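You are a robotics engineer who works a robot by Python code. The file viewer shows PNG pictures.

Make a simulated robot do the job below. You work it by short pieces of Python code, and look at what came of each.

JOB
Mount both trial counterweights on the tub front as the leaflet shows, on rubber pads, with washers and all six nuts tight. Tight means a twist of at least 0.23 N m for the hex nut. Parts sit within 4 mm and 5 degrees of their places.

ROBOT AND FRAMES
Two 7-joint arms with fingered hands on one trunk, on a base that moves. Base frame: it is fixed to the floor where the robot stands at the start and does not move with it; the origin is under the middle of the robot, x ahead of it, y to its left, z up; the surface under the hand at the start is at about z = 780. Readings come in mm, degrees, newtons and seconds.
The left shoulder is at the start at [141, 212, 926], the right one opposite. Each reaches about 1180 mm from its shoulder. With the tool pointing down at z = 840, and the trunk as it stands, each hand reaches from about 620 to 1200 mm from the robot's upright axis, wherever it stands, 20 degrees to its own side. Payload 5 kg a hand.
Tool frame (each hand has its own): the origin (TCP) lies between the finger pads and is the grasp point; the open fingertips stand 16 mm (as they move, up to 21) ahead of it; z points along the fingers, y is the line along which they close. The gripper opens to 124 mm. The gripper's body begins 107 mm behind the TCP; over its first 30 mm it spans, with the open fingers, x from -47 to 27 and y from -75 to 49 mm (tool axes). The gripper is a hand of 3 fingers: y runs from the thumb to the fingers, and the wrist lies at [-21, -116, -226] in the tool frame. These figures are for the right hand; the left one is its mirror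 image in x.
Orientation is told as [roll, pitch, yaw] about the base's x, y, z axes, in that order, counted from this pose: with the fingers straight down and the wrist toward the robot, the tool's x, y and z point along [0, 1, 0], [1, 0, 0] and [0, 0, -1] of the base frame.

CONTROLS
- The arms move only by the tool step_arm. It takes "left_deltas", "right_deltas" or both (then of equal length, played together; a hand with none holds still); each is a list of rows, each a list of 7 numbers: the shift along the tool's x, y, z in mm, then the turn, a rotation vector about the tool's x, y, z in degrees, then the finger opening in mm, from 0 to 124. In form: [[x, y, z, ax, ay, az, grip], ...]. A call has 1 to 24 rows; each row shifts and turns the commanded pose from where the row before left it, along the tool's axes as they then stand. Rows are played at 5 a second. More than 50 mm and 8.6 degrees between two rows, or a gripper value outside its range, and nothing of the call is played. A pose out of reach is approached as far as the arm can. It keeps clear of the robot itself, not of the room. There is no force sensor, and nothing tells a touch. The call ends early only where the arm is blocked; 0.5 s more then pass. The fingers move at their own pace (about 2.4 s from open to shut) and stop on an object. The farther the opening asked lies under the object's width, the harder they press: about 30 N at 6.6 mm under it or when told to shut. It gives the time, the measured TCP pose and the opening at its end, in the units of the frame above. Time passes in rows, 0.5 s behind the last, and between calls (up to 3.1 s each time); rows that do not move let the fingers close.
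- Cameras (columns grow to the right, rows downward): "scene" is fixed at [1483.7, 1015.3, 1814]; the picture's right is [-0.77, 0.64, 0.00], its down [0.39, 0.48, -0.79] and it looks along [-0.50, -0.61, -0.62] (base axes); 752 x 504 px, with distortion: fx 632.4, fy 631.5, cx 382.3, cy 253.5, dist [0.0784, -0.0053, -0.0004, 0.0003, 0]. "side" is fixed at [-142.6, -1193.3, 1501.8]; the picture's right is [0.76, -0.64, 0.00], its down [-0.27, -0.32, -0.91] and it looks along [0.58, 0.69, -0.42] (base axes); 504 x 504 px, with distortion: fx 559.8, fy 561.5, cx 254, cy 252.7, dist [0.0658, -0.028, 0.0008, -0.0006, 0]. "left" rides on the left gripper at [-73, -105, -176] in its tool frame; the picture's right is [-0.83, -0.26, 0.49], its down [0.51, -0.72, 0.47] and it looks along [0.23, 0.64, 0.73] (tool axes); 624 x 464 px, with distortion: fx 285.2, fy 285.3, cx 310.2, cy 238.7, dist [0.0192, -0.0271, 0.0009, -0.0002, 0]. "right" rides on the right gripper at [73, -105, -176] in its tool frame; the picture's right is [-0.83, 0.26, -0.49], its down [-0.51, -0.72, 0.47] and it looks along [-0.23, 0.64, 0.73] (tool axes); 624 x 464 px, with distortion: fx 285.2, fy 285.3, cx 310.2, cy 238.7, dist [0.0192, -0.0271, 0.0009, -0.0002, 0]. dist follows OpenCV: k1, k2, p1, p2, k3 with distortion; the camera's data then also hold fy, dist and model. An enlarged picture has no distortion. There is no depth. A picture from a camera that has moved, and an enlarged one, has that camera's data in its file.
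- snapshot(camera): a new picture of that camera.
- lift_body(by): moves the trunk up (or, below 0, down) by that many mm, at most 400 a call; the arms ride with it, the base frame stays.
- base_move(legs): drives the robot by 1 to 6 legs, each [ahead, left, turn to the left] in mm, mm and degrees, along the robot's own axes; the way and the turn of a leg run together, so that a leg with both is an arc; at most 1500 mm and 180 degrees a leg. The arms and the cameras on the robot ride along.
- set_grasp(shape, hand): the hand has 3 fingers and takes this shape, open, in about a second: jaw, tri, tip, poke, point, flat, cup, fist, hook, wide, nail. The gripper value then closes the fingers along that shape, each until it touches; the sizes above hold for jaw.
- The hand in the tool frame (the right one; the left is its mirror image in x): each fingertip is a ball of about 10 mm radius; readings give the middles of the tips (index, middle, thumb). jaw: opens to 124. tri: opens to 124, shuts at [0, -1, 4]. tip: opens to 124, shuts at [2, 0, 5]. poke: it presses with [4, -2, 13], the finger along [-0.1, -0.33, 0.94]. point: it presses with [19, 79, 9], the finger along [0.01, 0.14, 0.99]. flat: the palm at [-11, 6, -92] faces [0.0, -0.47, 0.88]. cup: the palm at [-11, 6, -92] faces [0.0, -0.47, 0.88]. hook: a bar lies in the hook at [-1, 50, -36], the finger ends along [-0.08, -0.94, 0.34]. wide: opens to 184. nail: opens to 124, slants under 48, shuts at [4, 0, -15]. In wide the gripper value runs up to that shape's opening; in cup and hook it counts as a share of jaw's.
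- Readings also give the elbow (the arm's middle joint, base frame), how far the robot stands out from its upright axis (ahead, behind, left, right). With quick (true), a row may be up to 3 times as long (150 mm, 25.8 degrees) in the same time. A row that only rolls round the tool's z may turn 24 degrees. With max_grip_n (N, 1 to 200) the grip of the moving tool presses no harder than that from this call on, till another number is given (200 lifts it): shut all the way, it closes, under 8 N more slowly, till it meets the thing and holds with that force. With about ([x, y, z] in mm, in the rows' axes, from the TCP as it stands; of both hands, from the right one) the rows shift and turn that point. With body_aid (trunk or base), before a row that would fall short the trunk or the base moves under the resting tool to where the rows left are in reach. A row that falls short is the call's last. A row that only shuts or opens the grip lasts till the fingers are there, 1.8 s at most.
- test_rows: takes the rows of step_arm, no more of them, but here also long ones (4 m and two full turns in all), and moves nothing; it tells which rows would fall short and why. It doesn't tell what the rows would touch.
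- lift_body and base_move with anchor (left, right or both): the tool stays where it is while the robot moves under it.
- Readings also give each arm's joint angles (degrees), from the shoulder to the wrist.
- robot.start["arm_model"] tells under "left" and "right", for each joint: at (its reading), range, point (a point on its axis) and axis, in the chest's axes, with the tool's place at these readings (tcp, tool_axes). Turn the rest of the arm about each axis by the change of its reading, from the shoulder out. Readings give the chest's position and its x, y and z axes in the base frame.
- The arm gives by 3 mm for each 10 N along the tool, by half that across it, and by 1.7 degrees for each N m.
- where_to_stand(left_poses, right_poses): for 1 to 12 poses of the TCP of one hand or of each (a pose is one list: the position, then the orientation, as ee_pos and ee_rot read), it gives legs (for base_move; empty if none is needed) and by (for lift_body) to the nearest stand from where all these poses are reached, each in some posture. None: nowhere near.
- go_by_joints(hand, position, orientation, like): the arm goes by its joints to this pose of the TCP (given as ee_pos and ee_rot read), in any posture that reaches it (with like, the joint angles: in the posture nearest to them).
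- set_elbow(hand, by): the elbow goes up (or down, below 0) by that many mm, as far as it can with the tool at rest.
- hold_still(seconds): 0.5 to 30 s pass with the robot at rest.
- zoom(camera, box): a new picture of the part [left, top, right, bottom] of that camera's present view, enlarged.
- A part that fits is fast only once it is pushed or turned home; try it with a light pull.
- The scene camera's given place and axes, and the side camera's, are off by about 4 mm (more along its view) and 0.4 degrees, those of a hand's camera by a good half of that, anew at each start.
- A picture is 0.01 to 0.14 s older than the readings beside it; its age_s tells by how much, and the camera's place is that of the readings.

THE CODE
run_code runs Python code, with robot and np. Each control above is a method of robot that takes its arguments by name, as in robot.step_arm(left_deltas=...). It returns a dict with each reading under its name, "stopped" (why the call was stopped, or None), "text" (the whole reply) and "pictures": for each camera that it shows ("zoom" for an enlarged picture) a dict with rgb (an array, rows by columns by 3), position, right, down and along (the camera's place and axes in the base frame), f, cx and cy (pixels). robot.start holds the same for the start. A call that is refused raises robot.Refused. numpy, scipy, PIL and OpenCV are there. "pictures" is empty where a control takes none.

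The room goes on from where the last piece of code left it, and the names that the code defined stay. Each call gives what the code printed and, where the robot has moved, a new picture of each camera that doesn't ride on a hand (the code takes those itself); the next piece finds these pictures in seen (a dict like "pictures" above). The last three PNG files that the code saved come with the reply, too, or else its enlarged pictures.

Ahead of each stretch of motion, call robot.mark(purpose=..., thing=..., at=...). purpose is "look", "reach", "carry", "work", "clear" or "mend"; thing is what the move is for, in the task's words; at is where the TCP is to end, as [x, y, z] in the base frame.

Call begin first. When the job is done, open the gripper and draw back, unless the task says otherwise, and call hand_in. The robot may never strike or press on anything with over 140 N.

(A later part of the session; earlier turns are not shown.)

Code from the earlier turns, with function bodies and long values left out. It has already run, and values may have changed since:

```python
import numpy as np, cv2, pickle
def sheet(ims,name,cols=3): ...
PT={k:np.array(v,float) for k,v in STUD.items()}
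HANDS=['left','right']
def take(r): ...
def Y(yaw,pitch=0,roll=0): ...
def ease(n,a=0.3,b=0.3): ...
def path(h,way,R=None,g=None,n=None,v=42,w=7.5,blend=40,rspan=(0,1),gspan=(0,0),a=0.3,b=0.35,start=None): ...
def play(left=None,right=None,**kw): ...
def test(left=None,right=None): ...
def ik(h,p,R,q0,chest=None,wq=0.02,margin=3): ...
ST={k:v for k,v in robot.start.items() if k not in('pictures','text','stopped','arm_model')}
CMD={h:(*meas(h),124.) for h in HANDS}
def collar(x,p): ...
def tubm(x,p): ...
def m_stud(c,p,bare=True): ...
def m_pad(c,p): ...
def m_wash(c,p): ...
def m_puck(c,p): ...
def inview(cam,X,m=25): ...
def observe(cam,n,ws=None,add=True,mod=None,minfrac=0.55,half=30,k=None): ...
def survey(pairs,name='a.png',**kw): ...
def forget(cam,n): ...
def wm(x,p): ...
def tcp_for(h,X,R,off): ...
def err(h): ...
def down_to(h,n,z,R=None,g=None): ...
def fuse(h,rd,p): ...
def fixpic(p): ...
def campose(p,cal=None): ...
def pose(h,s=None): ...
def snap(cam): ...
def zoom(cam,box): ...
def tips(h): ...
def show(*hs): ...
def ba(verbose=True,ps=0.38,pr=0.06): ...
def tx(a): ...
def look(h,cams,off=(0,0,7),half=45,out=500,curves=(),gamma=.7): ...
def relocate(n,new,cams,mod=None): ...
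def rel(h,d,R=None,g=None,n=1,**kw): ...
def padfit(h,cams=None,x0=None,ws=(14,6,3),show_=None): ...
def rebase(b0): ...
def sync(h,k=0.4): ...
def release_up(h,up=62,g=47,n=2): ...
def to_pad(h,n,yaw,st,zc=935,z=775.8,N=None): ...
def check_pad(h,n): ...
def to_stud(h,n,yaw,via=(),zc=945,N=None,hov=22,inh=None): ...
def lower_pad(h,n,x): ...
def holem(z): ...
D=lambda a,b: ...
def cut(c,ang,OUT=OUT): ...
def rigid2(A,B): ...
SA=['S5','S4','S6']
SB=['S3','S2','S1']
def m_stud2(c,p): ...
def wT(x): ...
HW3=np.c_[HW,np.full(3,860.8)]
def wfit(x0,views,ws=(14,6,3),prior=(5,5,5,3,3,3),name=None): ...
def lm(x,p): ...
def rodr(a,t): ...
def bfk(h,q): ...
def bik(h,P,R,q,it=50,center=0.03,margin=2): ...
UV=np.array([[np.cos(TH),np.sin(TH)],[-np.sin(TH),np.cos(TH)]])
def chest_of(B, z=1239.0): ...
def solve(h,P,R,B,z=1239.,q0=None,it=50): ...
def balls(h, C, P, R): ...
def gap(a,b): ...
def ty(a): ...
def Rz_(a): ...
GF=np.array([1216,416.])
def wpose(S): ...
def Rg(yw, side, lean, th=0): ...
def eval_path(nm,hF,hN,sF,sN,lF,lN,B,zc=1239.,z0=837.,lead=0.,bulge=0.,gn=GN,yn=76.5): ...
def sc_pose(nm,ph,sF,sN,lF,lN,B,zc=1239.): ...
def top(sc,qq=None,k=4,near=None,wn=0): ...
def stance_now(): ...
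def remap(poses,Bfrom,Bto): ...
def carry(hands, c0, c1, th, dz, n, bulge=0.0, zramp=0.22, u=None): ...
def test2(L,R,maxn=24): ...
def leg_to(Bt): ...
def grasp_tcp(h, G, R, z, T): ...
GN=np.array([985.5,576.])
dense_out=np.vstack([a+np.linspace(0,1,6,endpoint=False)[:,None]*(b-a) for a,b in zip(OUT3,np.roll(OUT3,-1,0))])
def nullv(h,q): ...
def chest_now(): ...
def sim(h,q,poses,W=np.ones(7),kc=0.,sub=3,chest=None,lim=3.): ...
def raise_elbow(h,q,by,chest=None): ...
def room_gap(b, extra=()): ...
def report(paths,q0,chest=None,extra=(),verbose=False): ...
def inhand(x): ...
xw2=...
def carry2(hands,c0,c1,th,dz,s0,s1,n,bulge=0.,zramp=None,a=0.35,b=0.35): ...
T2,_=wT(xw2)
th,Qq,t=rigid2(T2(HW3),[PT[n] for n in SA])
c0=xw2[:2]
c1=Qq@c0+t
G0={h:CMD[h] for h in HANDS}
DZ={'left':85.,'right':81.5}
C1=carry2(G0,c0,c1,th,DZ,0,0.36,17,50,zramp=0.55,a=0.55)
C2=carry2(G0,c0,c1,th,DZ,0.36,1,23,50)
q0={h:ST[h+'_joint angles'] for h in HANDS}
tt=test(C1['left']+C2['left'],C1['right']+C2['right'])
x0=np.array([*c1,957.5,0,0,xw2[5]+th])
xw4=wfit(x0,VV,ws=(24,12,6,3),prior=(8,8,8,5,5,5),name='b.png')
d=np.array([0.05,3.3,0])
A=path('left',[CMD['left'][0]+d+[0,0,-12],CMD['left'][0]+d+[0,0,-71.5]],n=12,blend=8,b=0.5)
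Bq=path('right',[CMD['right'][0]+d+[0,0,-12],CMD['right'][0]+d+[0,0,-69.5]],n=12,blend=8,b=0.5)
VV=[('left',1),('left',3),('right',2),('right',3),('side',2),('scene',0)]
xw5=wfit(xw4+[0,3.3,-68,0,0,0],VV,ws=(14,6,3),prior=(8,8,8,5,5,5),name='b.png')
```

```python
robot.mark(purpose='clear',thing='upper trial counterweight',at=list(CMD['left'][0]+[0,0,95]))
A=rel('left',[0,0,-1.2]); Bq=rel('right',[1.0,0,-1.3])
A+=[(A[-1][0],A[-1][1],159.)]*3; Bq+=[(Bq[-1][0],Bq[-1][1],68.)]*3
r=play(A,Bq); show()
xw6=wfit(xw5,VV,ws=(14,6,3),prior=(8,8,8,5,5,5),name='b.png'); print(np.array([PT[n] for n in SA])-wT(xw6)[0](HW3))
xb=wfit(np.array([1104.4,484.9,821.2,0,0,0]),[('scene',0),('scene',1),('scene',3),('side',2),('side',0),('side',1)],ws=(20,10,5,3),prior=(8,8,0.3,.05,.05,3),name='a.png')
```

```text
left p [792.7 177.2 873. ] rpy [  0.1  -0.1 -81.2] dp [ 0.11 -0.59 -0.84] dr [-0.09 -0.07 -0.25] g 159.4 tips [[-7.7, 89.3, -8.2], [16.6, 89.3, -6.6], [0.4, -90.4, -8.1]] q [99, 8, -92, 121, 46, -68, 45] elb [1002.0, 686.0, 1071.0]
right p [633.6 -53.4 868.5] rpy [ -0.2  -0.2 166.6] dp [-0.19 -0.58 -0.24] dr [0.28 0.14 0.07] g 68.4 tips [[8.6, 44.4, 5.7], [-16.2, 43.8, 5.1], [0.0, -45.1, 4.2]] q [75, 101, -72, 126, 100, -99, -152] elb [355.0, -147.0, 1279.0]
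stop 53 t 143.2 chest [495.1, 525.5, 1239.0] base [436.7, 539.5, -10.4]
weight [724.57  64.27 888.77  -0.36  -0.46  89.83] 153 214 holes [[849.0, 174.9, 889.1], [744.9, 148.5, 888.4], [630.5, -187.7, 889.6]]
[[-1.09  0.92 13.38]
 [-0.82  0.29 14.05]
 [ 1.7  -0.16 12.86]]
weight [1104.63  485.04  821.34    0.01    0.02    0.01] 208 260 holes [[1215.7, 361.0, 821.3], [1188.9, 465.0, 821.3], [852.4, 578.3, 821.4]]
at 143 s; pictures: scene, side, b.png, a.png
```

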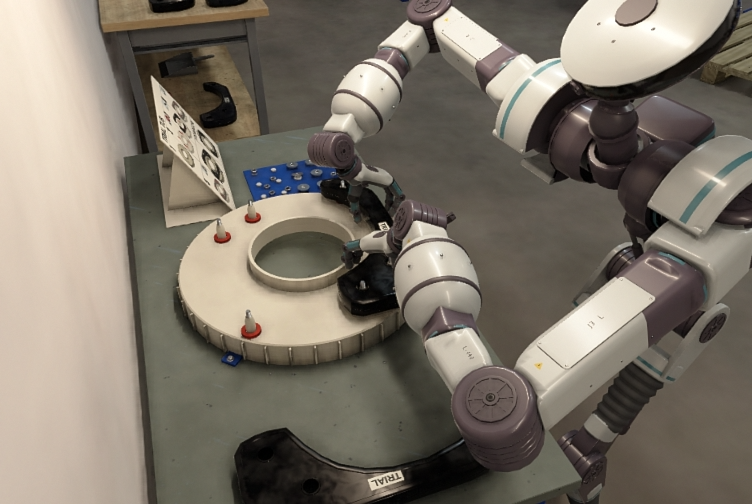

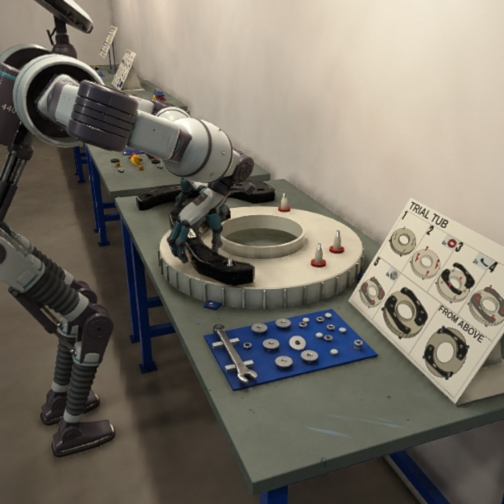

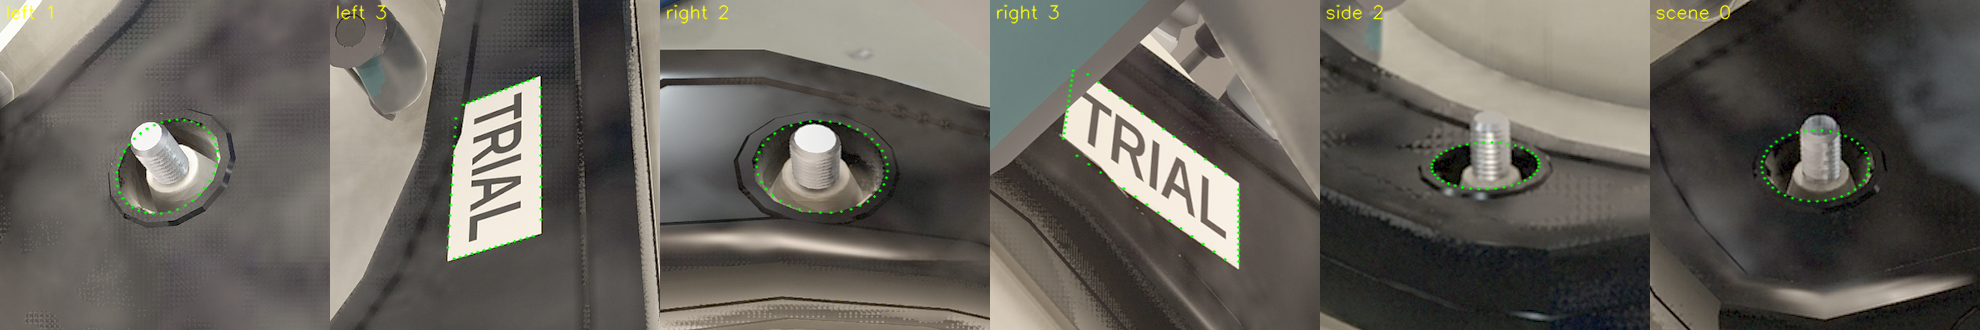

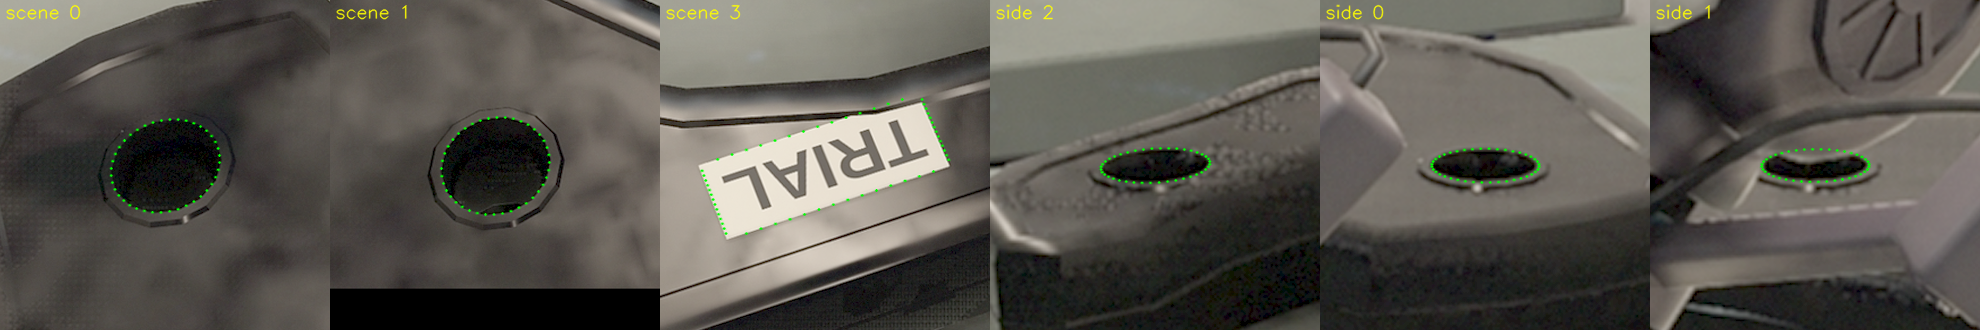

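```python
Tb,_=wT(xb); th,Qq,t=rigid2(Tb(HW3),[PT[n] for n in SB]); c0=xb[:2]; c1=Qq@c0+t; print(th,c1)
BN=stance_now()
def planB(BB,lF,lN,yl=-30,yr=95):
    pl,pr=CMD['left'][0],CMD['right'][0]
    U={'left':path('left',[pl+[0,0,95],[850,230,985]],Y(yl),159,blend=30,rspan=(0.3,1),n=16),'right':path('right',[pr+[0,0,95],[790,-140,985]],Y(yr),68,blend=30,rspan=(0.25,1),n=16)}
    st={h:remap([U[h][-1]],BN,BB)[0] for h in HANDS}
    RF=Rg(9,0,lF); RN=Rg(76.5,0,lN)
    cF=Tb(np.r_[GF,860.8]); cN=Tb(np.r_[GN,860.8])
    PF=np.r_[cF[:2],806.]-RF@np.array([-1.8,-1.2,-3]); PN=np.r_[cN[:2],797.5]-RN@np.array([1.8,-1.0,4.7])
    Rr={'right':path('right',[[1090,200,985],PF+[0,0,100],PF+[0,0,45]],RF,162,blend=[120,50],rspan=(0,0.8),start=st['right'],n=22),
        'left':path('left',[PN+[0,0,165],PN+[0,0,50]],RN,72,blend=90,rspan=(0,0.85),start=st['left'],n=22)}
    Dn={'right':path('right',[PF],start=Rr['right'][-1],n=6),'left':path('left',[PN],start=Rr['left'][-1],n=6)}
    G={h:Dn[h][-1] for h in HANDS}; C=carry2(G,c0,c1,th,{'right':140,'left':137},0,1,30,0,zramp=0.3)
    Lw={h:path(h,[C[h][-1][0]-[0,0,70]],start=C[h][-1],n=5) for h in HANDS}
    return U,Rr,Dn,C,Lw
U=planB([200,260,15],10,-14)[0]; q0={h:ST[h+'_joint angles'] for h in HANDS}; print(len(U['left']),len(U['right']),report(U,q0))
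q1={h:sim(h,q0[h],U[h])[-1][0] for h in HANDS}
for BB in([200,260,15],[200,300,10],[170,280,10],[220,330,5],[220,230,15],[180,330,0]):
    cp,cR=chest_of(BB); ch=(cp[0],cR[0])
    for lF,lN in[(8,-16)]:
        U,Rr,Dn,C,Lw=planB(BB,lF,lN)
        print(BB,lF,lN,len(Rr['left']),len(Rr['right']),report({h:Rr[h]+Dn[h]+C[h]+Lw[h] for h in HANDS},q1,chest=ch))
```

```text
-89.79126628730681 [ 995.93 -155.66]
Traceback (most recent call last):
  File "code67", line 17, in <module>
    U=planB([200,260,15],10,-14)[0]; q0={h:ST[h+'_joint angles'] for h in HANDS}; print(len(U['left']),len(U['right']),report(U,q0))
                                                                                                                       ~~~~~~^^^^^^
  File "code58", line 30, in report
    if len(bs)==2: txt+=' | gap %d'%gap(*bs.values()).min()
                                    ~~~^^^^^^^^^^^^^^
ValueError: operands could not be broadcast together with shapes (16,14,1,3) (17,1,14,3)
at 143 s; pictures: none, as the robot has not moved
```

```python
def padd(d):
    n=max(len(v) for v in d.values()); return {h:list(v)+[v[-1]]*(n-len(v)) for h,v in d.items()}
U=padd(planB([200,260,15],10,-14)[0]); q0={h:ST[h+'_joint angles'] for h in HANDS}; print(len(U['left']),report(U,q0))
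q1={h:sim(h,q0[h],U[h])[-1][0] for h in HANDS}
for BB in([200,260,15],[200,300,10],[170,280,10],[220,330,5],[220,230,15],[180,330,0]):
    cp,cR=chest_of(BB); ch=(cp[0],cR[0])
    for lF,lN in[(8,-16)]:
        U,Rr,Dn,C,Lw=planB(BB,lF,lN); Rr=padd(Rr)
        print(BB,lF,lN,len(Rr['left']),report({h:Rr[h]+Dn[h]+C[h]+Lw[h] for h in HANDS},q1,chest=ch))
```

```text
17  | left margin 8 (j6) room 145 dq 6.5 err 0.0 end [104, 6, -83, 127, 44, -107, 90] | right margin 9 (j6) room 134 dq 4.9 err 0.0 end [82, 95, -60, 97, 128, -93, -104] | gap 165
[200, 260, 15] 8 -16 27  | left margin 4 (j6) room 93 dq 3.4 err 0.0 end [98, -6, -82, 71, 48, -58, 57] | right margin 13 (j6) room 53 dq 12.4 err 0.0 end [75, 90, -65, 123, 47, -95, 136] | gap 64
[200, 300, 10] 8 -16 27  | left margin 3 (j6) room 97 dq 3.6 err 0.0 end [100, -3, -84, 74, 47, -58, 64] | right margin 14 (j6) room 51 dq 12.1 err 0.0 end [75, 87, -64, 121, 46, -94, 131] | gap 64
[170, 280, 10] 8 -16 28  | left margin 3 (j6) room 95 dq 3.6 err 0.0 end [98, -4, -80, 68, 48, -57, 58] | right margin 13 (j6) room 56 dq 11.2 err 0.0 end [78, 83, -65, 117, 45, -96, 129] | gap 64
[220, 330, 5] 8 -16 28  | left margin 3 (j6) room 105 dq 4.8 err 0.0 end [103, 3, -90, 81, 47, -59, 75] | right margin 14 (j6) room 47 dq 11.7 err 0.0 end [75, 84, -63, 122, 44, -95, 129] | gap 64
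[220, 230, 15] 8 -16 27  | left margin 5 (j6) room 91 dq 3.7 err 0.0 end [97, -1, -81, 76, 48, -58, 58] | right margin 9 (j6) room 53 dq 12.7 err 0.0 end [73, 87, -63, 126, 47, -99, 139] | gap 64
[180, 330, 0] 8 -16 30  | left margin 3 (j6) room 107 dq 5.4 err 0.0 end [104, 6, -89, 77, 48, -57, 73] | right margin 12 (j6) room 55 dq 10.1 err 0.0 end [80, 73, -63, 114, 41, -98, 121] | gap 64
at 143 s; pictures: none, as the robot has not moved
```

```python
BB=[200,280,12]
U=padd(planB(BB,8,-16)[0]); tt=test(U['left'],U['right']); print(tt.split('\n')[0])
if tt.startswith('every'):
    robot.mark(purpose='clear',thing='upper trial counterweight',at=list(U['left'][-1][0]))
    r=play(U['left'],U['right']); show()
    robot.mark(purpose='reach',thing='lower trial counterweight',at=[1216,416,803])
    r=take(robot.set_grasp(shape='jaw',hand='left')); CMD['left']=(CMD['left'][0],CMD['left'][1],124.)
    r=take(robot.set_grasp(shape='wide',hand='right')); CMD['right']=(CMD['right'][0],CMD['right'][1],184.)
    r=take(robot.base_move(legs=[leg_to(BB)]))
    for h in HANDS: sync(h,1.0)
    show(); print(stance_now())
```

```text
every row is in reach
left p [849.9 228.3 984.4] rpy [ -0.1  -0.2 -29.9] dp [-0.1  -1.75 -0.63] dr [-0.15 -0.13  0.1 ] g 159.5 tips [[-7.7, 89.3, -8.2], [16.6, 89.3, -6.6], [0.4, -90.4, -8.1]] q [110, 6, -87, 127, 48, -101, 95] elb [1017.0, 661.0, 1167.0]
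right p [ 789.4 -140.2  984.4] rpy [-0.1 -0.  95. ] dp [-0.62 -0.21 -0.63] dr [ 0.02 -0.09  0.01] g 68.4 tips [[8.6, 44.4, 5.7], [-16.2, 43.8, 5.1], [0.0, -45.1, 4.2]] q [79, 96, -57, 97, 129, -93, -104] elb [388.0, -157.0, 1256.0]
stop 54 t 147.0 chest [495.1, 525.5, 1239.0] base [436.7, 539.5, -10.4]
left p [780.6  64.4 984.4] rpy [-0.1 -0.2 -7.8] dp [ 0. -0.  0.] dr [-0. -0. -0.] g 116.4 tips [[-8.5, 71.5, 2.7], [16.4, 72.5, 5.7], [-0.3, -73.4, 2.0]] q [110, 6, -87, 127, 48, -101, 95] elb [776.0, 530.0, 1166.0]
right p [ 864.3 -301.1  984.8] rpy [ -0.1   0.  117.2] dp [0. 0. 0.] dr [-0. -0. -0.] g 183.7 tips [[9.0, 100.6, -18.8], [-15.9, 100.0, -18.3], [-0.7, -103.3, -20.0]] q [79, 96, -57, 97, 129, -93, -104] elb [498.0, -470.0, 1254.0]
stop 57 t 152.6 chest [340.1, 205.0, 1239.4] base [285.2, 193.4, 12.2]
[203.8  277.86  12.02]
at 153 s; pictures: scene, side
```

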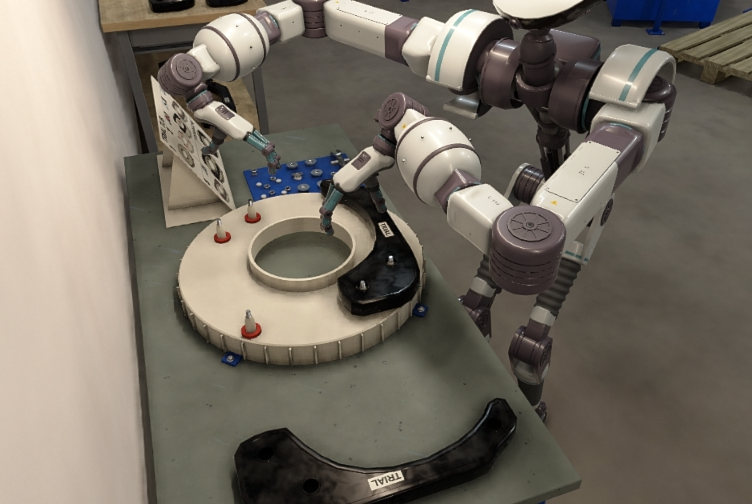

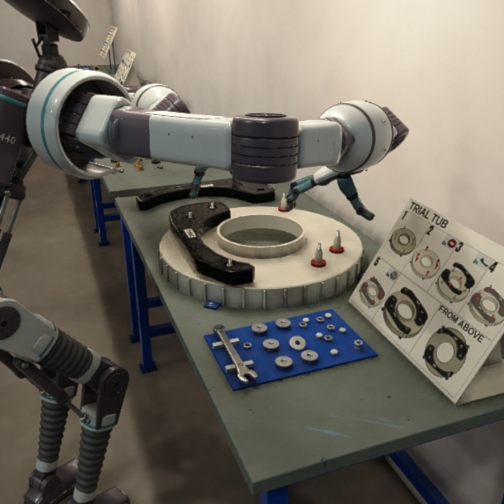

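```python
lF,lN=8,-16
RF=Rg(9,0,lF); RN=Rg(76.5,0,lN); cF=Tb(np.r_[GF,860.8]); cN=Tb(np.r_[GN,860.8])
PF=np.r_[cF[:2],805.]-RF@np.array([-1.8,-1.2,-2.2]); PN=np.r_[cN[:2],799.]-RN@np.array([1.8,-1.0,4.7]); print(PF,PN)
Rr=padd({'right':path('right',[[1100,200,980],PF+[0,0,110],PF+[0,0,70]],RF,163,blend=[150,40],rspan=(0,0.85),n=24,v=49,w=8.4,a=0.2,b=0.25),
    'left':path('left',[PN+[-20,-60,175],PN+[0,0,70]],RN,72,blend=100,rspan=(0,0.85),n=24,v=49,w=8.4,a=0.2,b=0.3)})
q0={h:ST[h+'_joint angles'] for h in HANDS}; print(len(Rr['left']),report(Rr,q0)); tt=test(Rr['left'],Rr['right']); print(tt.split('\n')[0])
if tt.startswith('every') and len(Rr['left'])<=24:
    r=play(Rr['left'],Rr['right']); show()
    for h in HANDS: sync(h,0.5)
    Dn={'right':path('right',[PF],n=7),'left':path('left',[PN],n=7)}
    G={h:Dn[h][-1] for h in HANDS}; C=carry2(G,c0,c1,th,{'right':140,'left':137},0,1,36,0,zramp=0.3)
    Lw={h:path(h,[C[h][-1][0]-[0,0,70]],start=C[h][-1],n=5) for h in HANDS}
    q0={h:ST[h+'_joint angles'] for h in HANDS}; print(report({h:Dn[h]+C[h]+Lw[h] for h in HANDS},q0))
    sheet(look('right',['right','scene'],half=130,off=(0,0,30),gamma=.5,curves=[Tb(dense_out)])+look('left',['left'],half=100,off=(0,0,30),gamma=.5,curves=[Tb(dense_out)]),'a.png')
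```

```text
[1217.1   418.42  803.07] [986.36 576.98 804.01]
24  | right margin 22 (j6) room 101 dq 11.5 err 0.0 end [97, 17, -70, 68, 41, -66, 57] | left margin 4 (j6) room 214 dq 2.9 err 0.0 end [96, 47, -81, 110, 35, -100, 129] | gap 51
every row is in reach
left p [986.  576.2 874.9] rpy [-16.1  -0.   76.6] dp [-0.33 -0.82  0.87] dr [-0.01 -0.08  0.09] g 71.2 tips [[-8.8, 44.8, 4.6], [15.3, 45.9, 5.0], [-0.1, -47.6, 3.2]] q [104, 47, -90, 110, 39, -97, 134] elb [577.0, 804.0, 1138.0]
right p [1215.6  419.2  872.3] rpy [ 8.1 -0.   9.1] dp [-1.51  0.81 -0.79] dr [0.14 0.01 0.1 ] g 162.9 tips [[8.9, 91.0, -9.4], [-16.6, 91.5, -7.8], [-0.6, -91.8, -10.5]] q [97, 17, -69, 69, 41, -66, 57] elb [852.0, -13.0, 1065.0]
stop 58 t 159.8 chest [339.6, 205.0, 1237.8] base [285.1, 193.1, 12.2]
 | left margin 18 (j6) room 112 dq 2.9 err 0.0 end [106, -3, -93, 74, 54, -52, 68] | right margin 12 (j6) room 48 dq 3.6 err 0.0 end [71, 88, -60, 123, 46, -95, 134] | gap 64
at 160 s; pictures: scene, side, a.png
```

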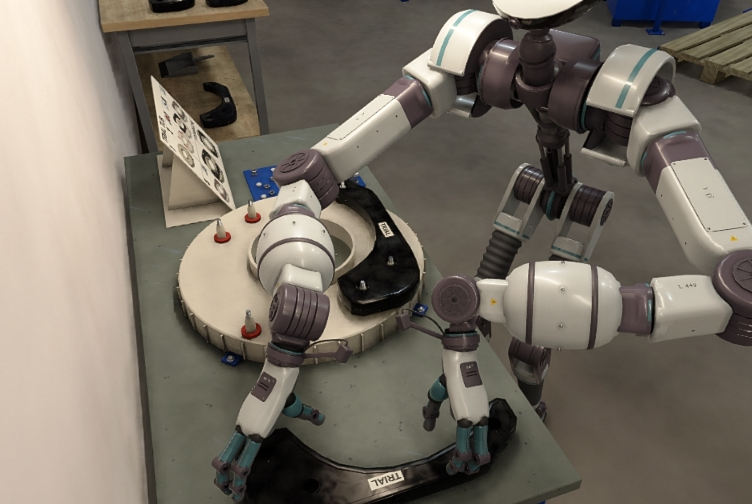

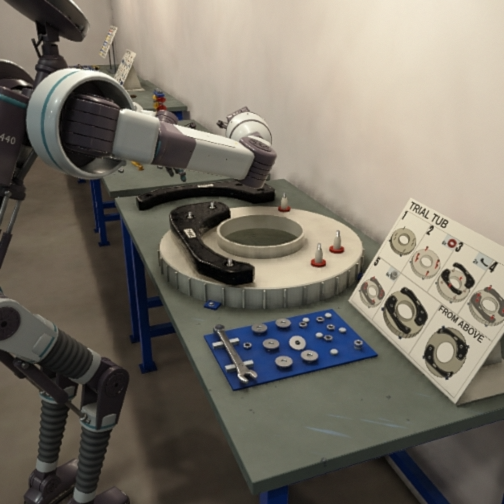

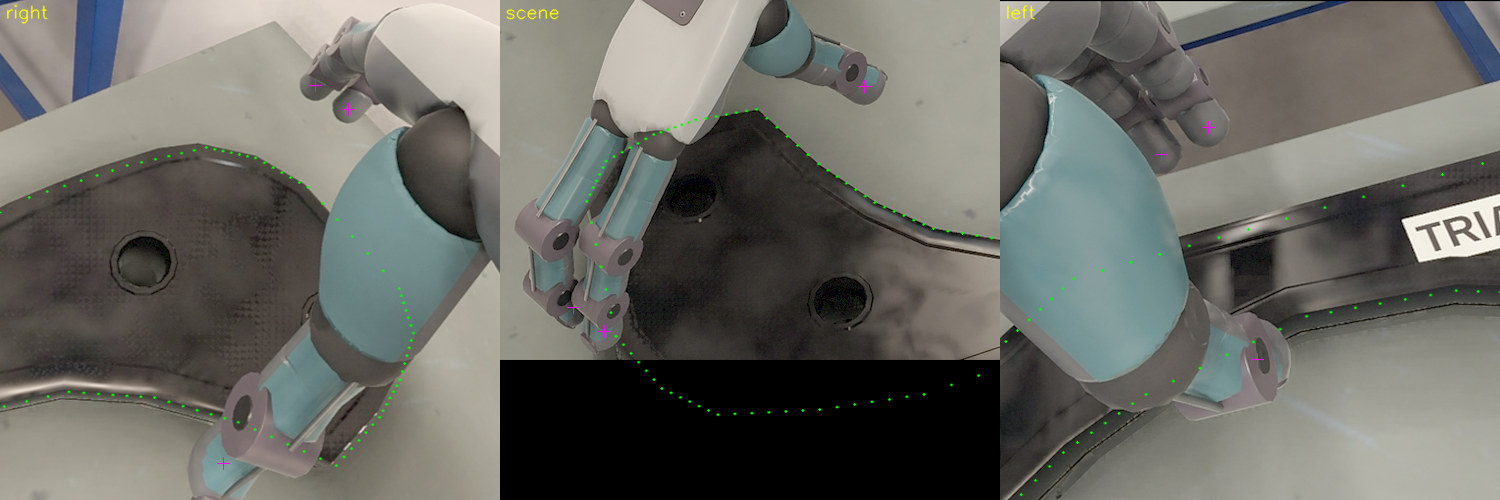

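```python
Dn={'right':path('right',[PF+[0,0,15],PF],g=159,n=8,gspan=(0.5,1),blend=5),'left':path('left',[PN+[0,0,15],PN],g=64,n=8,gspan=(0.5,1),blend=5)}
for h in HANDS: Dn[h]+=[(Dn[h][-1][0],Dn[h][-1][1],Dn[h][-1][2])]+[(Dn[h][-1][0],Dn[h][-1][1],0.)]*9
robot.mark(purpose='reach',thing='lower trial counterweight',at=list(PF))
r=play(Dn['left'],Dn['right'],max_grip_n=200); show()
def inhand(x):
    T,Q=wT(x); o={}
    for h,G in(('right',GF),('left',GN)):
        P,R=pose(h); o[h]=((T(np.r_[G,860.8])-P)@R).round(1)
    return o
VB=[('right',1),('left',3),('scene',1),('scene',3),('scene',2),('scene',0)]
xb1=wfit(xb,VB,name='a.png'); print(inhand(xb1)); Z0={h:pose(h) for h in HANDS}
robot.mark(purpose='carry',thing='lower trial counterweight',at=list(CMD['right'][0]+[0,0,22]))
r=play(rel('left',[0,0,19],n=6),rel('right',[0,0,22],n=6)); show()
xb2=wfit(xb1+[0,0,15,0,0,0],VB,ws=(30,14,6,3),prior=(8,8,8,5,5,5),name='b.png'); print(inhand(xb2))
```

```text
left p [986.5 575.8 804.9] rpy [-16.1  -0.1  76.4] dp [ 0.13 -1.18  0.84] dr [ 0.11 -0.14 -0.09] g 48.2 tips [[-7.9, 35.4, 4.6], [16.4, 37.8, 5.0], [0.0, -32.3, 2.8]] q [100, 46, -93, 106, 35, -92, 136] elb [581.0, 795.0, 1112.0]
right p [1217.6  416.6  804.8] rpy [ 8.3 -0.2  9.4] dp [ 0.52 -1.86  1.72] dr [ 0.25 -0.13  0.34] g 143.5 tips [[8.3, 80.8, -3.8], [-16.3, 78.1, 1.3], [0.1, -81.7, -4.9]] q [93, 16, -70, 65, 38, -60, 57] elb [842.0, -8.0, 1041.0]
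stop 59 t 164.5 chest [339.7, 204.6, 1237.8] base [285.1, 193.1, 12.2]
weight [1104.45  485.5   821.6     0.31   -0.4     0.2 ] 168 238 holes [[1215.9, 361.8, 821.7], [1188.8, 465.8, 822.1], [851.9, 578.0, 820.3]]
{'right': array([  3.1,  -1.2, -17. ]), 'left': array([ -3.3,   0.1, -16.1])}
left p [985.9 577.2 824.5] rpy [-15.9   0.2  76.5] dp [-0.48  0.25  1.5 ] dr [-0.17  0.16 -0.07] g 47.2 tips [[-7.9, 35.4, 4.6], [16.4, 37.8, 5.0], [1.4, -31.8, 2.1]] q [101, 46, -92, 108, 36, -94, 135] elb [577.0, 800.0, 1121.0]
right p [1216.2  418.2  825.2] rpy [ 7.9 -0.   8.9] dp [-0.95 -0.17  0.09] dr [-0.17 -0.07 -0.11] g 142.7 tips [[9.1, 82.0, -2.1], [-15.1, 78.5, 1.4], [-1.5, -80.4, -3.3]] q [94, 17, -70, 67, 39, -63, 58] elb [847.0, -11.0, 1051.0]
stop 60 t 167.0 chest [343.5, 206.5, 1238.0] base [285.1, 193.1, 12.2]
weight [1103.12  486.92  840.68    0.17   -0.55    0.34] 136 238 holes [[1214.8, 363.5, 841.4], [1187.5, 467.4, 841.4], [850.4, 578.8, 838.5]]
{'right': array([  2.8,  -0.9, -16.1]), 'left': array([ -2.1,  -0.5, -15.3])}
at 167 s; pictures: scene, side, a.png, b.png
```

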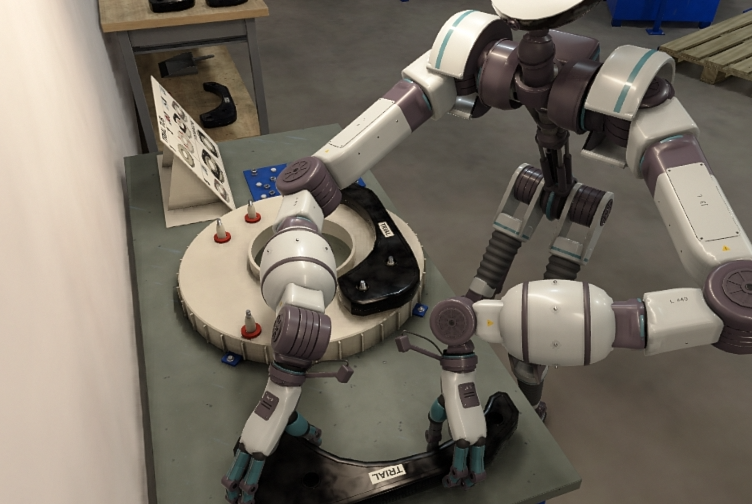

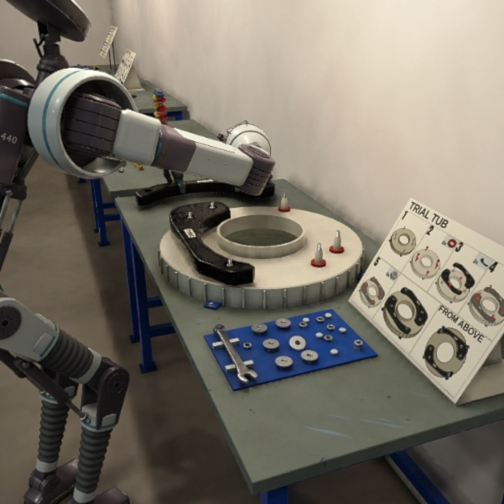

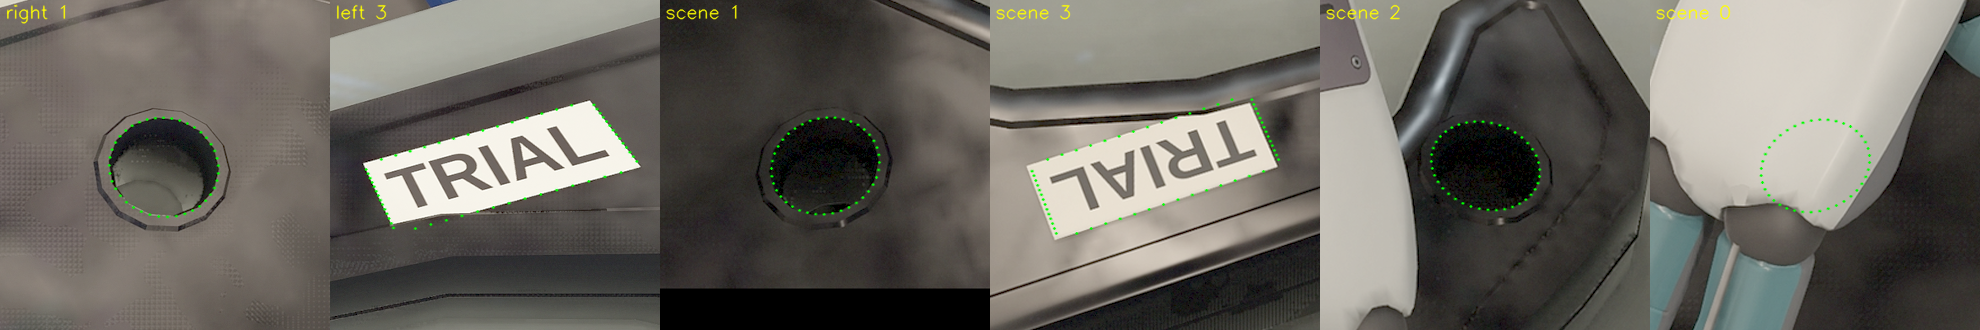

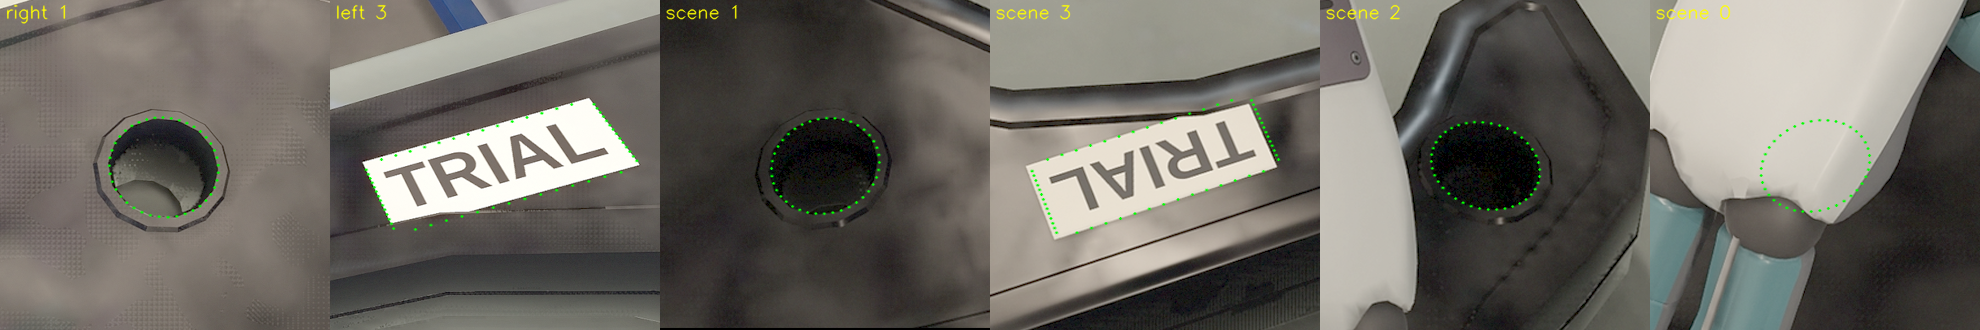

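```python
T2,_=wT(xb2); th,Qq,t=rigid2(T2(HW3),[PT[n] for n in SB]); c0=xb2[:2]; c1=Qq@c0+t; print(th,c1)
G0={h:CMD[h] for h in HANDS}; DZ={'left':119.,'right':117.5}
C1=carry2(G0,c0,c1,th,DZ,0,0.36,17,0,zramp=0.62,a=0.6); C2=carry2(G0,c0,c1,th,DZ,0.36,1,23,0)
q0={h:ST[h+'_joint angles'] for h in HANDS}
print(report({h:C1[h]+C2[h] for h in HANDS},q0)); tt=test(C1['left']+C2['left'],C1['right']+C2['right']); print(tt.split('\n')[0])
if tt.startswith('every'):
    robot.mark(purpose='carry',thing='lower trial counterweight',at=list(C2['right'][-1][0]))
    r=play(C1['left'],C1['right']); show()
    s=0.36; cm=c0+(c1-c0)*s
    xb3=wfit(np.array([*cm,xb2[2]+118,0,0,xb2[5]+th*s]),[('right',1),('left',3),('scene',1),('scene',3),('scene',2)],ws=(30,14,6,3),prior=(8,8,8,5,5,5),name='b.png'); print(inhand(xb3))
```

```text
-90.1120214806119 [ 995.93 -155.66]
 | left margin 19 (j6) room 174 dq 3.3 err 0.0 end [111, -2, -90, 77, 58, -57, 67] | right margin 13 (j6) room 66 dq 3.5 err 0.0 end [75, 91, -57, 125, 52, -100, 130] | gap 64
every row is in reach
left p [1014.7  393.3  942.2] rpy [-16.2   0.4  44. ] dp [ 0.35 -0.97  0.23] dr [-0.34  0.17 -0.11] g 46.9 tips [[-7.9, 35.4, 4.6], [16.4, 37.8, 5.0], [1.4, -31.8, 2.1]] q [109, 38, -89, 114, 42, -88, 115] elb [645.0, 755.0, 1170.0]
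right p [1123.3  135.6  942.9] rpy [  7.9  -0.  -23.5] dp [-0.73 -1.05  0.34] dr [-0.15  0.03 -0.09] g 142.5 tips [[9.1, 82.0, -2.1], [-15.1, 78.5, 1.4], [-1.5, -80.4, -3.3]] q [91, 46, -62, 106, 37, -93, 87] elb [784.0, -247.0, 1087.0]
stop 61 t 171.4 chest [342.8, 204.8, 1239.0] base [285.1, 193.1, 12.2]
weight [1065.42  254.39  957.25    0.2    -0.32  -32.22] 207 230 holes [[1093.2, 90.2, 956.8], [1126.0, 192.5, 957.4], [901.8, 467.8, 957.1]]
{'right': array([  2.8,  -0.5, -14. ]), 'left': array([ -2.3,   0.1, -15.2])}
at 171 s; pictures: scene, side, b.png
```

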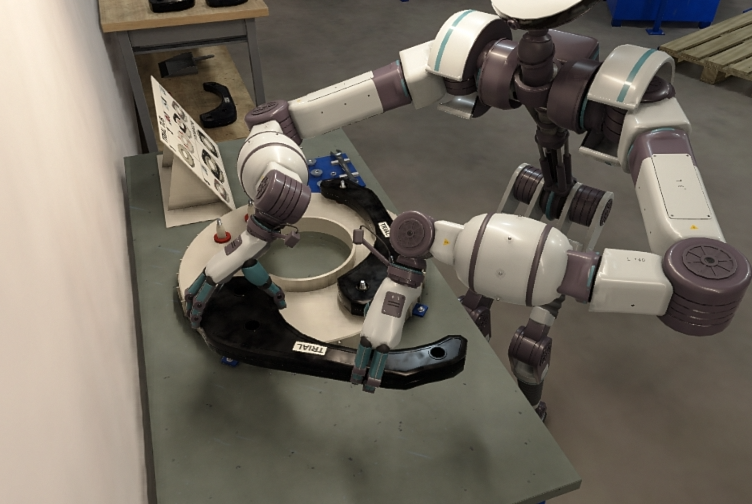

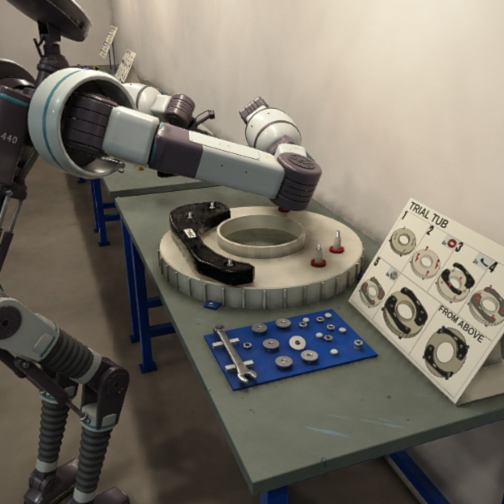

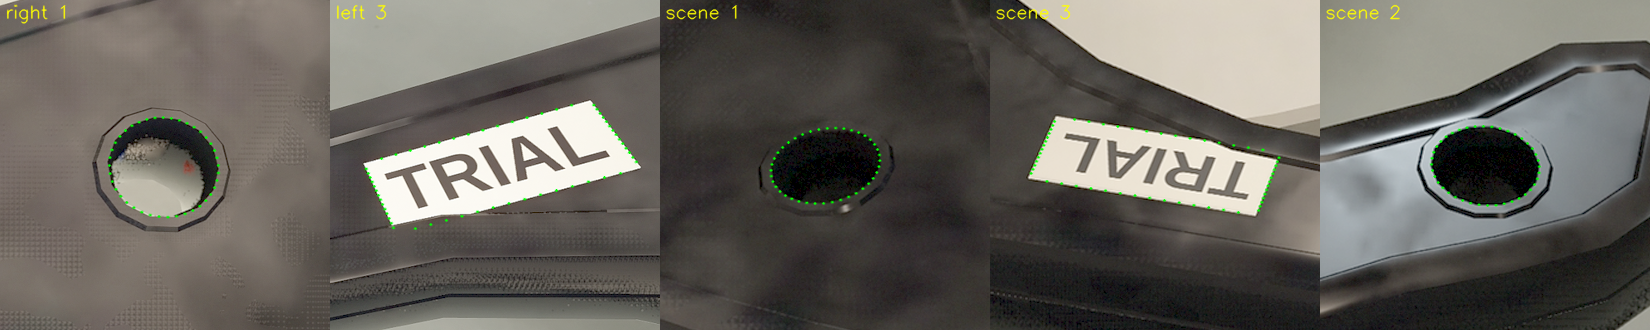

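```python
r=play(C2['left'],C2['right']); show()
x0=np.array([*c1,956.5,0,0,xb2[5]+th])
VV=[('right',1),('left',3),('side',0),('side',1),('scene',1),('scene',2),('scene',3),('scene',0)]
xb4=wfit(x0,VV,ws=(24,12,6,3),prior=(8,8,8,5,5,5),name='b.png'); print(inhand(xb4))
print(np.array([PT[n] for n in SB])-wT(xb4)[0](HW3))
```

```text
left p [1085.   -40.7  941.2] rpy [-16.1   0.1 -13.7] dp [-1.17 -1.62 -0.84] dr [-0.    0.13 -0.17] g 46.2 tips [[-7.9, 35.4, 4.6], [16.4, 37.8, 5.0], [0.3, -31.8, 3.4]] q [110, -2, -90, 77, 58, -57, 67] elb [785.0, 461.0, 1167.0]
right p [ 926.3 -270.8  943.1] rpy [  7.8  -0.4 -81. ] dp [-0.89 -1.32  0.52] dr [-0.44  0.21  0.09] g 142.5 tips [[8.5, 80.8, -2.7], [-15.1, 78.5, 1.4], [-1.0, -82.2, -3.2]] q [75, 91, -56, 126, 51, -101, 130] elb [528.0, -462.0, 1229.0]
stop 62 t 176.5 chest [342.7, 204.8, 1238.3] base [285.1, 193.1, 12.2]
weight [ 995.05 -157.98  956.75   -0.36   -0.13  -89.66] 200 284 holes [[871.6, -269.7, 957.2], [975.5, -242.3, 957.2], [1086.9, 94.8, 955.4]]
{'right': array([  2.5,  -0.7, -14. ]), 'left': array([ -2.1,  -0.2, -15. ])}
[[  0.82   2.69 -54.71]
 [  0.63   2.39 -54.77]
 [  1.31   1.99 -52.89]]
at 176 s; pictures: scene, side, b.png
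```

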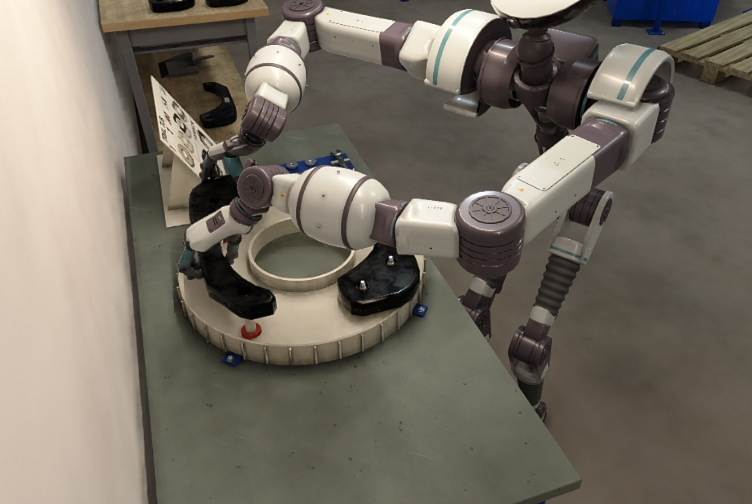

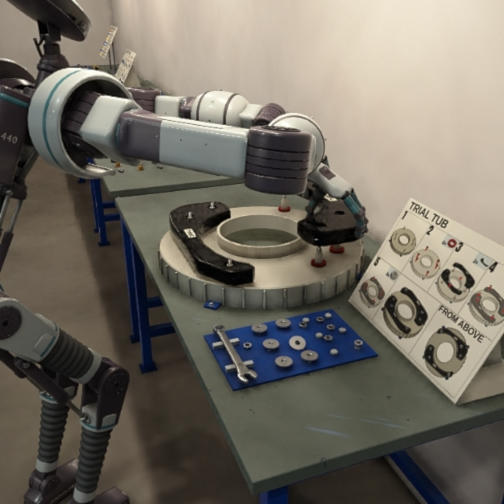

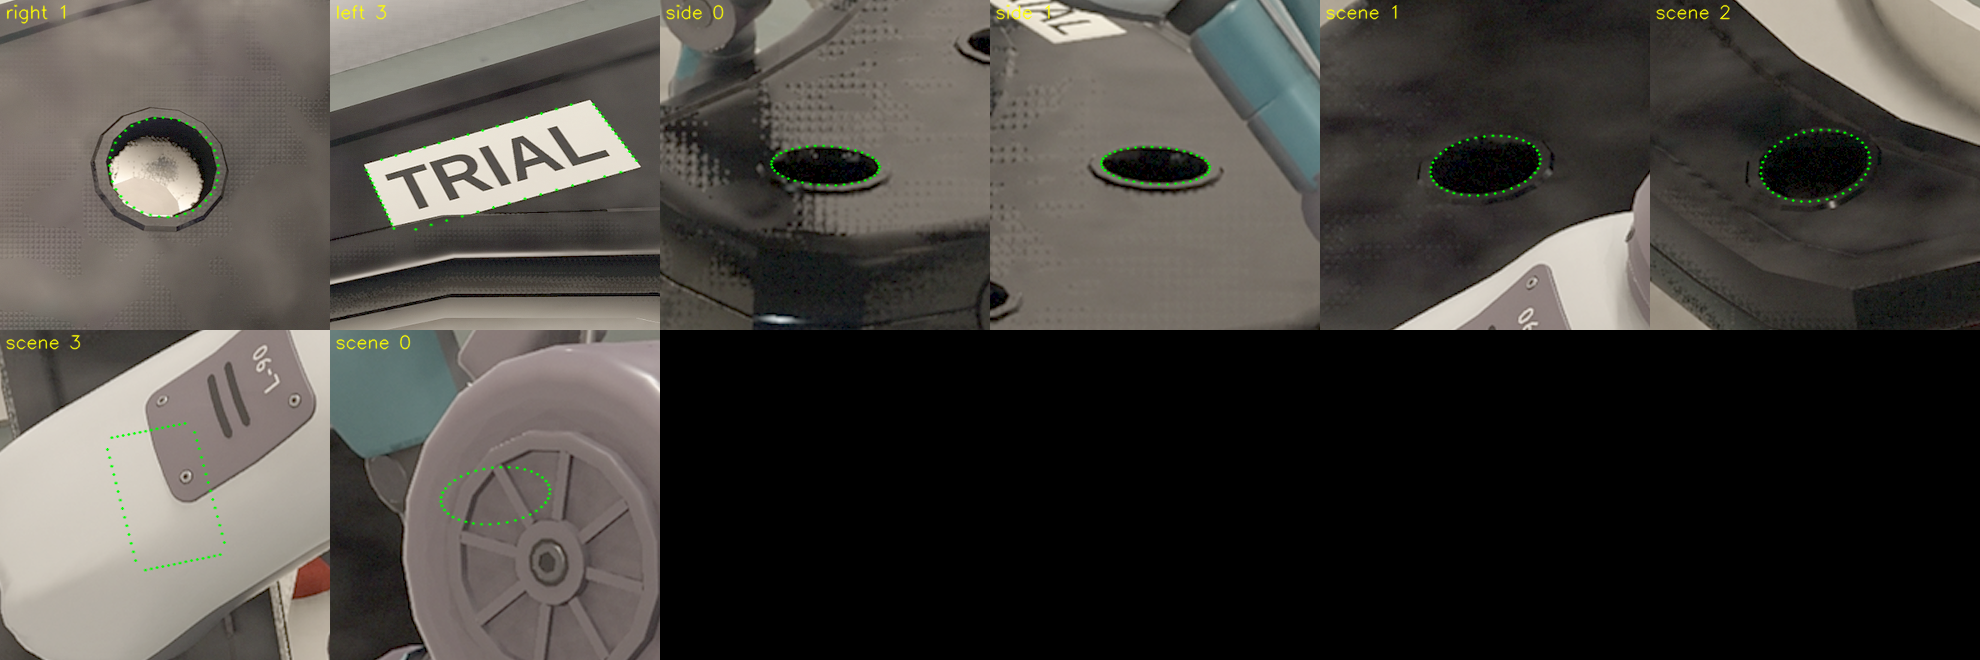

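```python
dl=np.array([1.1,2.2,0]); dr_=np.array([0.75,2.55,0])
A=path('left',[CMD['left'][0]+dl+[0,0,-11],CMD['left'][0]+dl+[0,0,-67.6]],n=12,blend=8,b=0.5); Bq=path('right',[CMD['right'][0]+dr_+[0,0,-12],CMD['right'][0]+dr_+[0,0,-69.5]],n=12,blend=8,b=0.5)
robot.mark(purpose='carry',thing='lower trial counterweight',at=list(Bq[-1][0]))
r=play(A,Bq); show()
VV=[('right',1),('left',3),('side',0),('side',1),('scene',1),('scene',2)]
xb5=wfit(xb4+[1,2.4,-67.7,0,0,0],VV,ws=(14,6,3),prior=(8,8,8,5,5,5),name='b.png'); print(inhand(xb5))
print(np.array([PT[n] for n in SB])-wT(xb5)[0](HW3))
```

```text
left p [1086.5  -38.4  874.2] rpy [-16.1   0.2 -13.7] dp [-0.83 -1.54 -0.19] dr [ 0.04  0.24 -0.13] g 46.2 tips [[-7.9, 35.4, 4.6], [16.4, 37.8, 5.0], [0.3, -31.8, 3.4]] q [106, -2, -92, 75, 54, -53, 67] elb [780.0, 457.0, 1130.0]
right p [ 926.6 -267.8  875.6] rpy [  7.7  -0.2 -81. ] dp [-1.31 -0.86  2.51] dr [-0.25  0.29  0.04] g 142.5 tips [[8.5, 80.8, -2.7], [-15.1, 78.5, 1.4], [-1.0, -82.2, -3.2]] q [70, 88, -60, 124, 46, -96, 134] elb [544.0, -456.0, 1207.0]
stop 63 t 179.2 chest [342.5, 204.7, 1237.9] base [285.1, 193.1, 12.2]
weight [ 996.22 -155.33  889.87    0.46    0.25  -89.67] 148 212 holes [[872.8, -267.0, 889.5], [976.7, -239.7, 889.3], [1088.1, 97.4, 891.5]]
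{'right': array([  3.2,  -0.2, -13.4]), 'left': array([ -2.1,  -0.5, -16.3])}
[[-0.35  0.03 12.94]
 [-0.54 -0.27 13.17]
 [ 0.12 -0.66 10.99]]
at 179 s; pictures: scene, side, b.png
```

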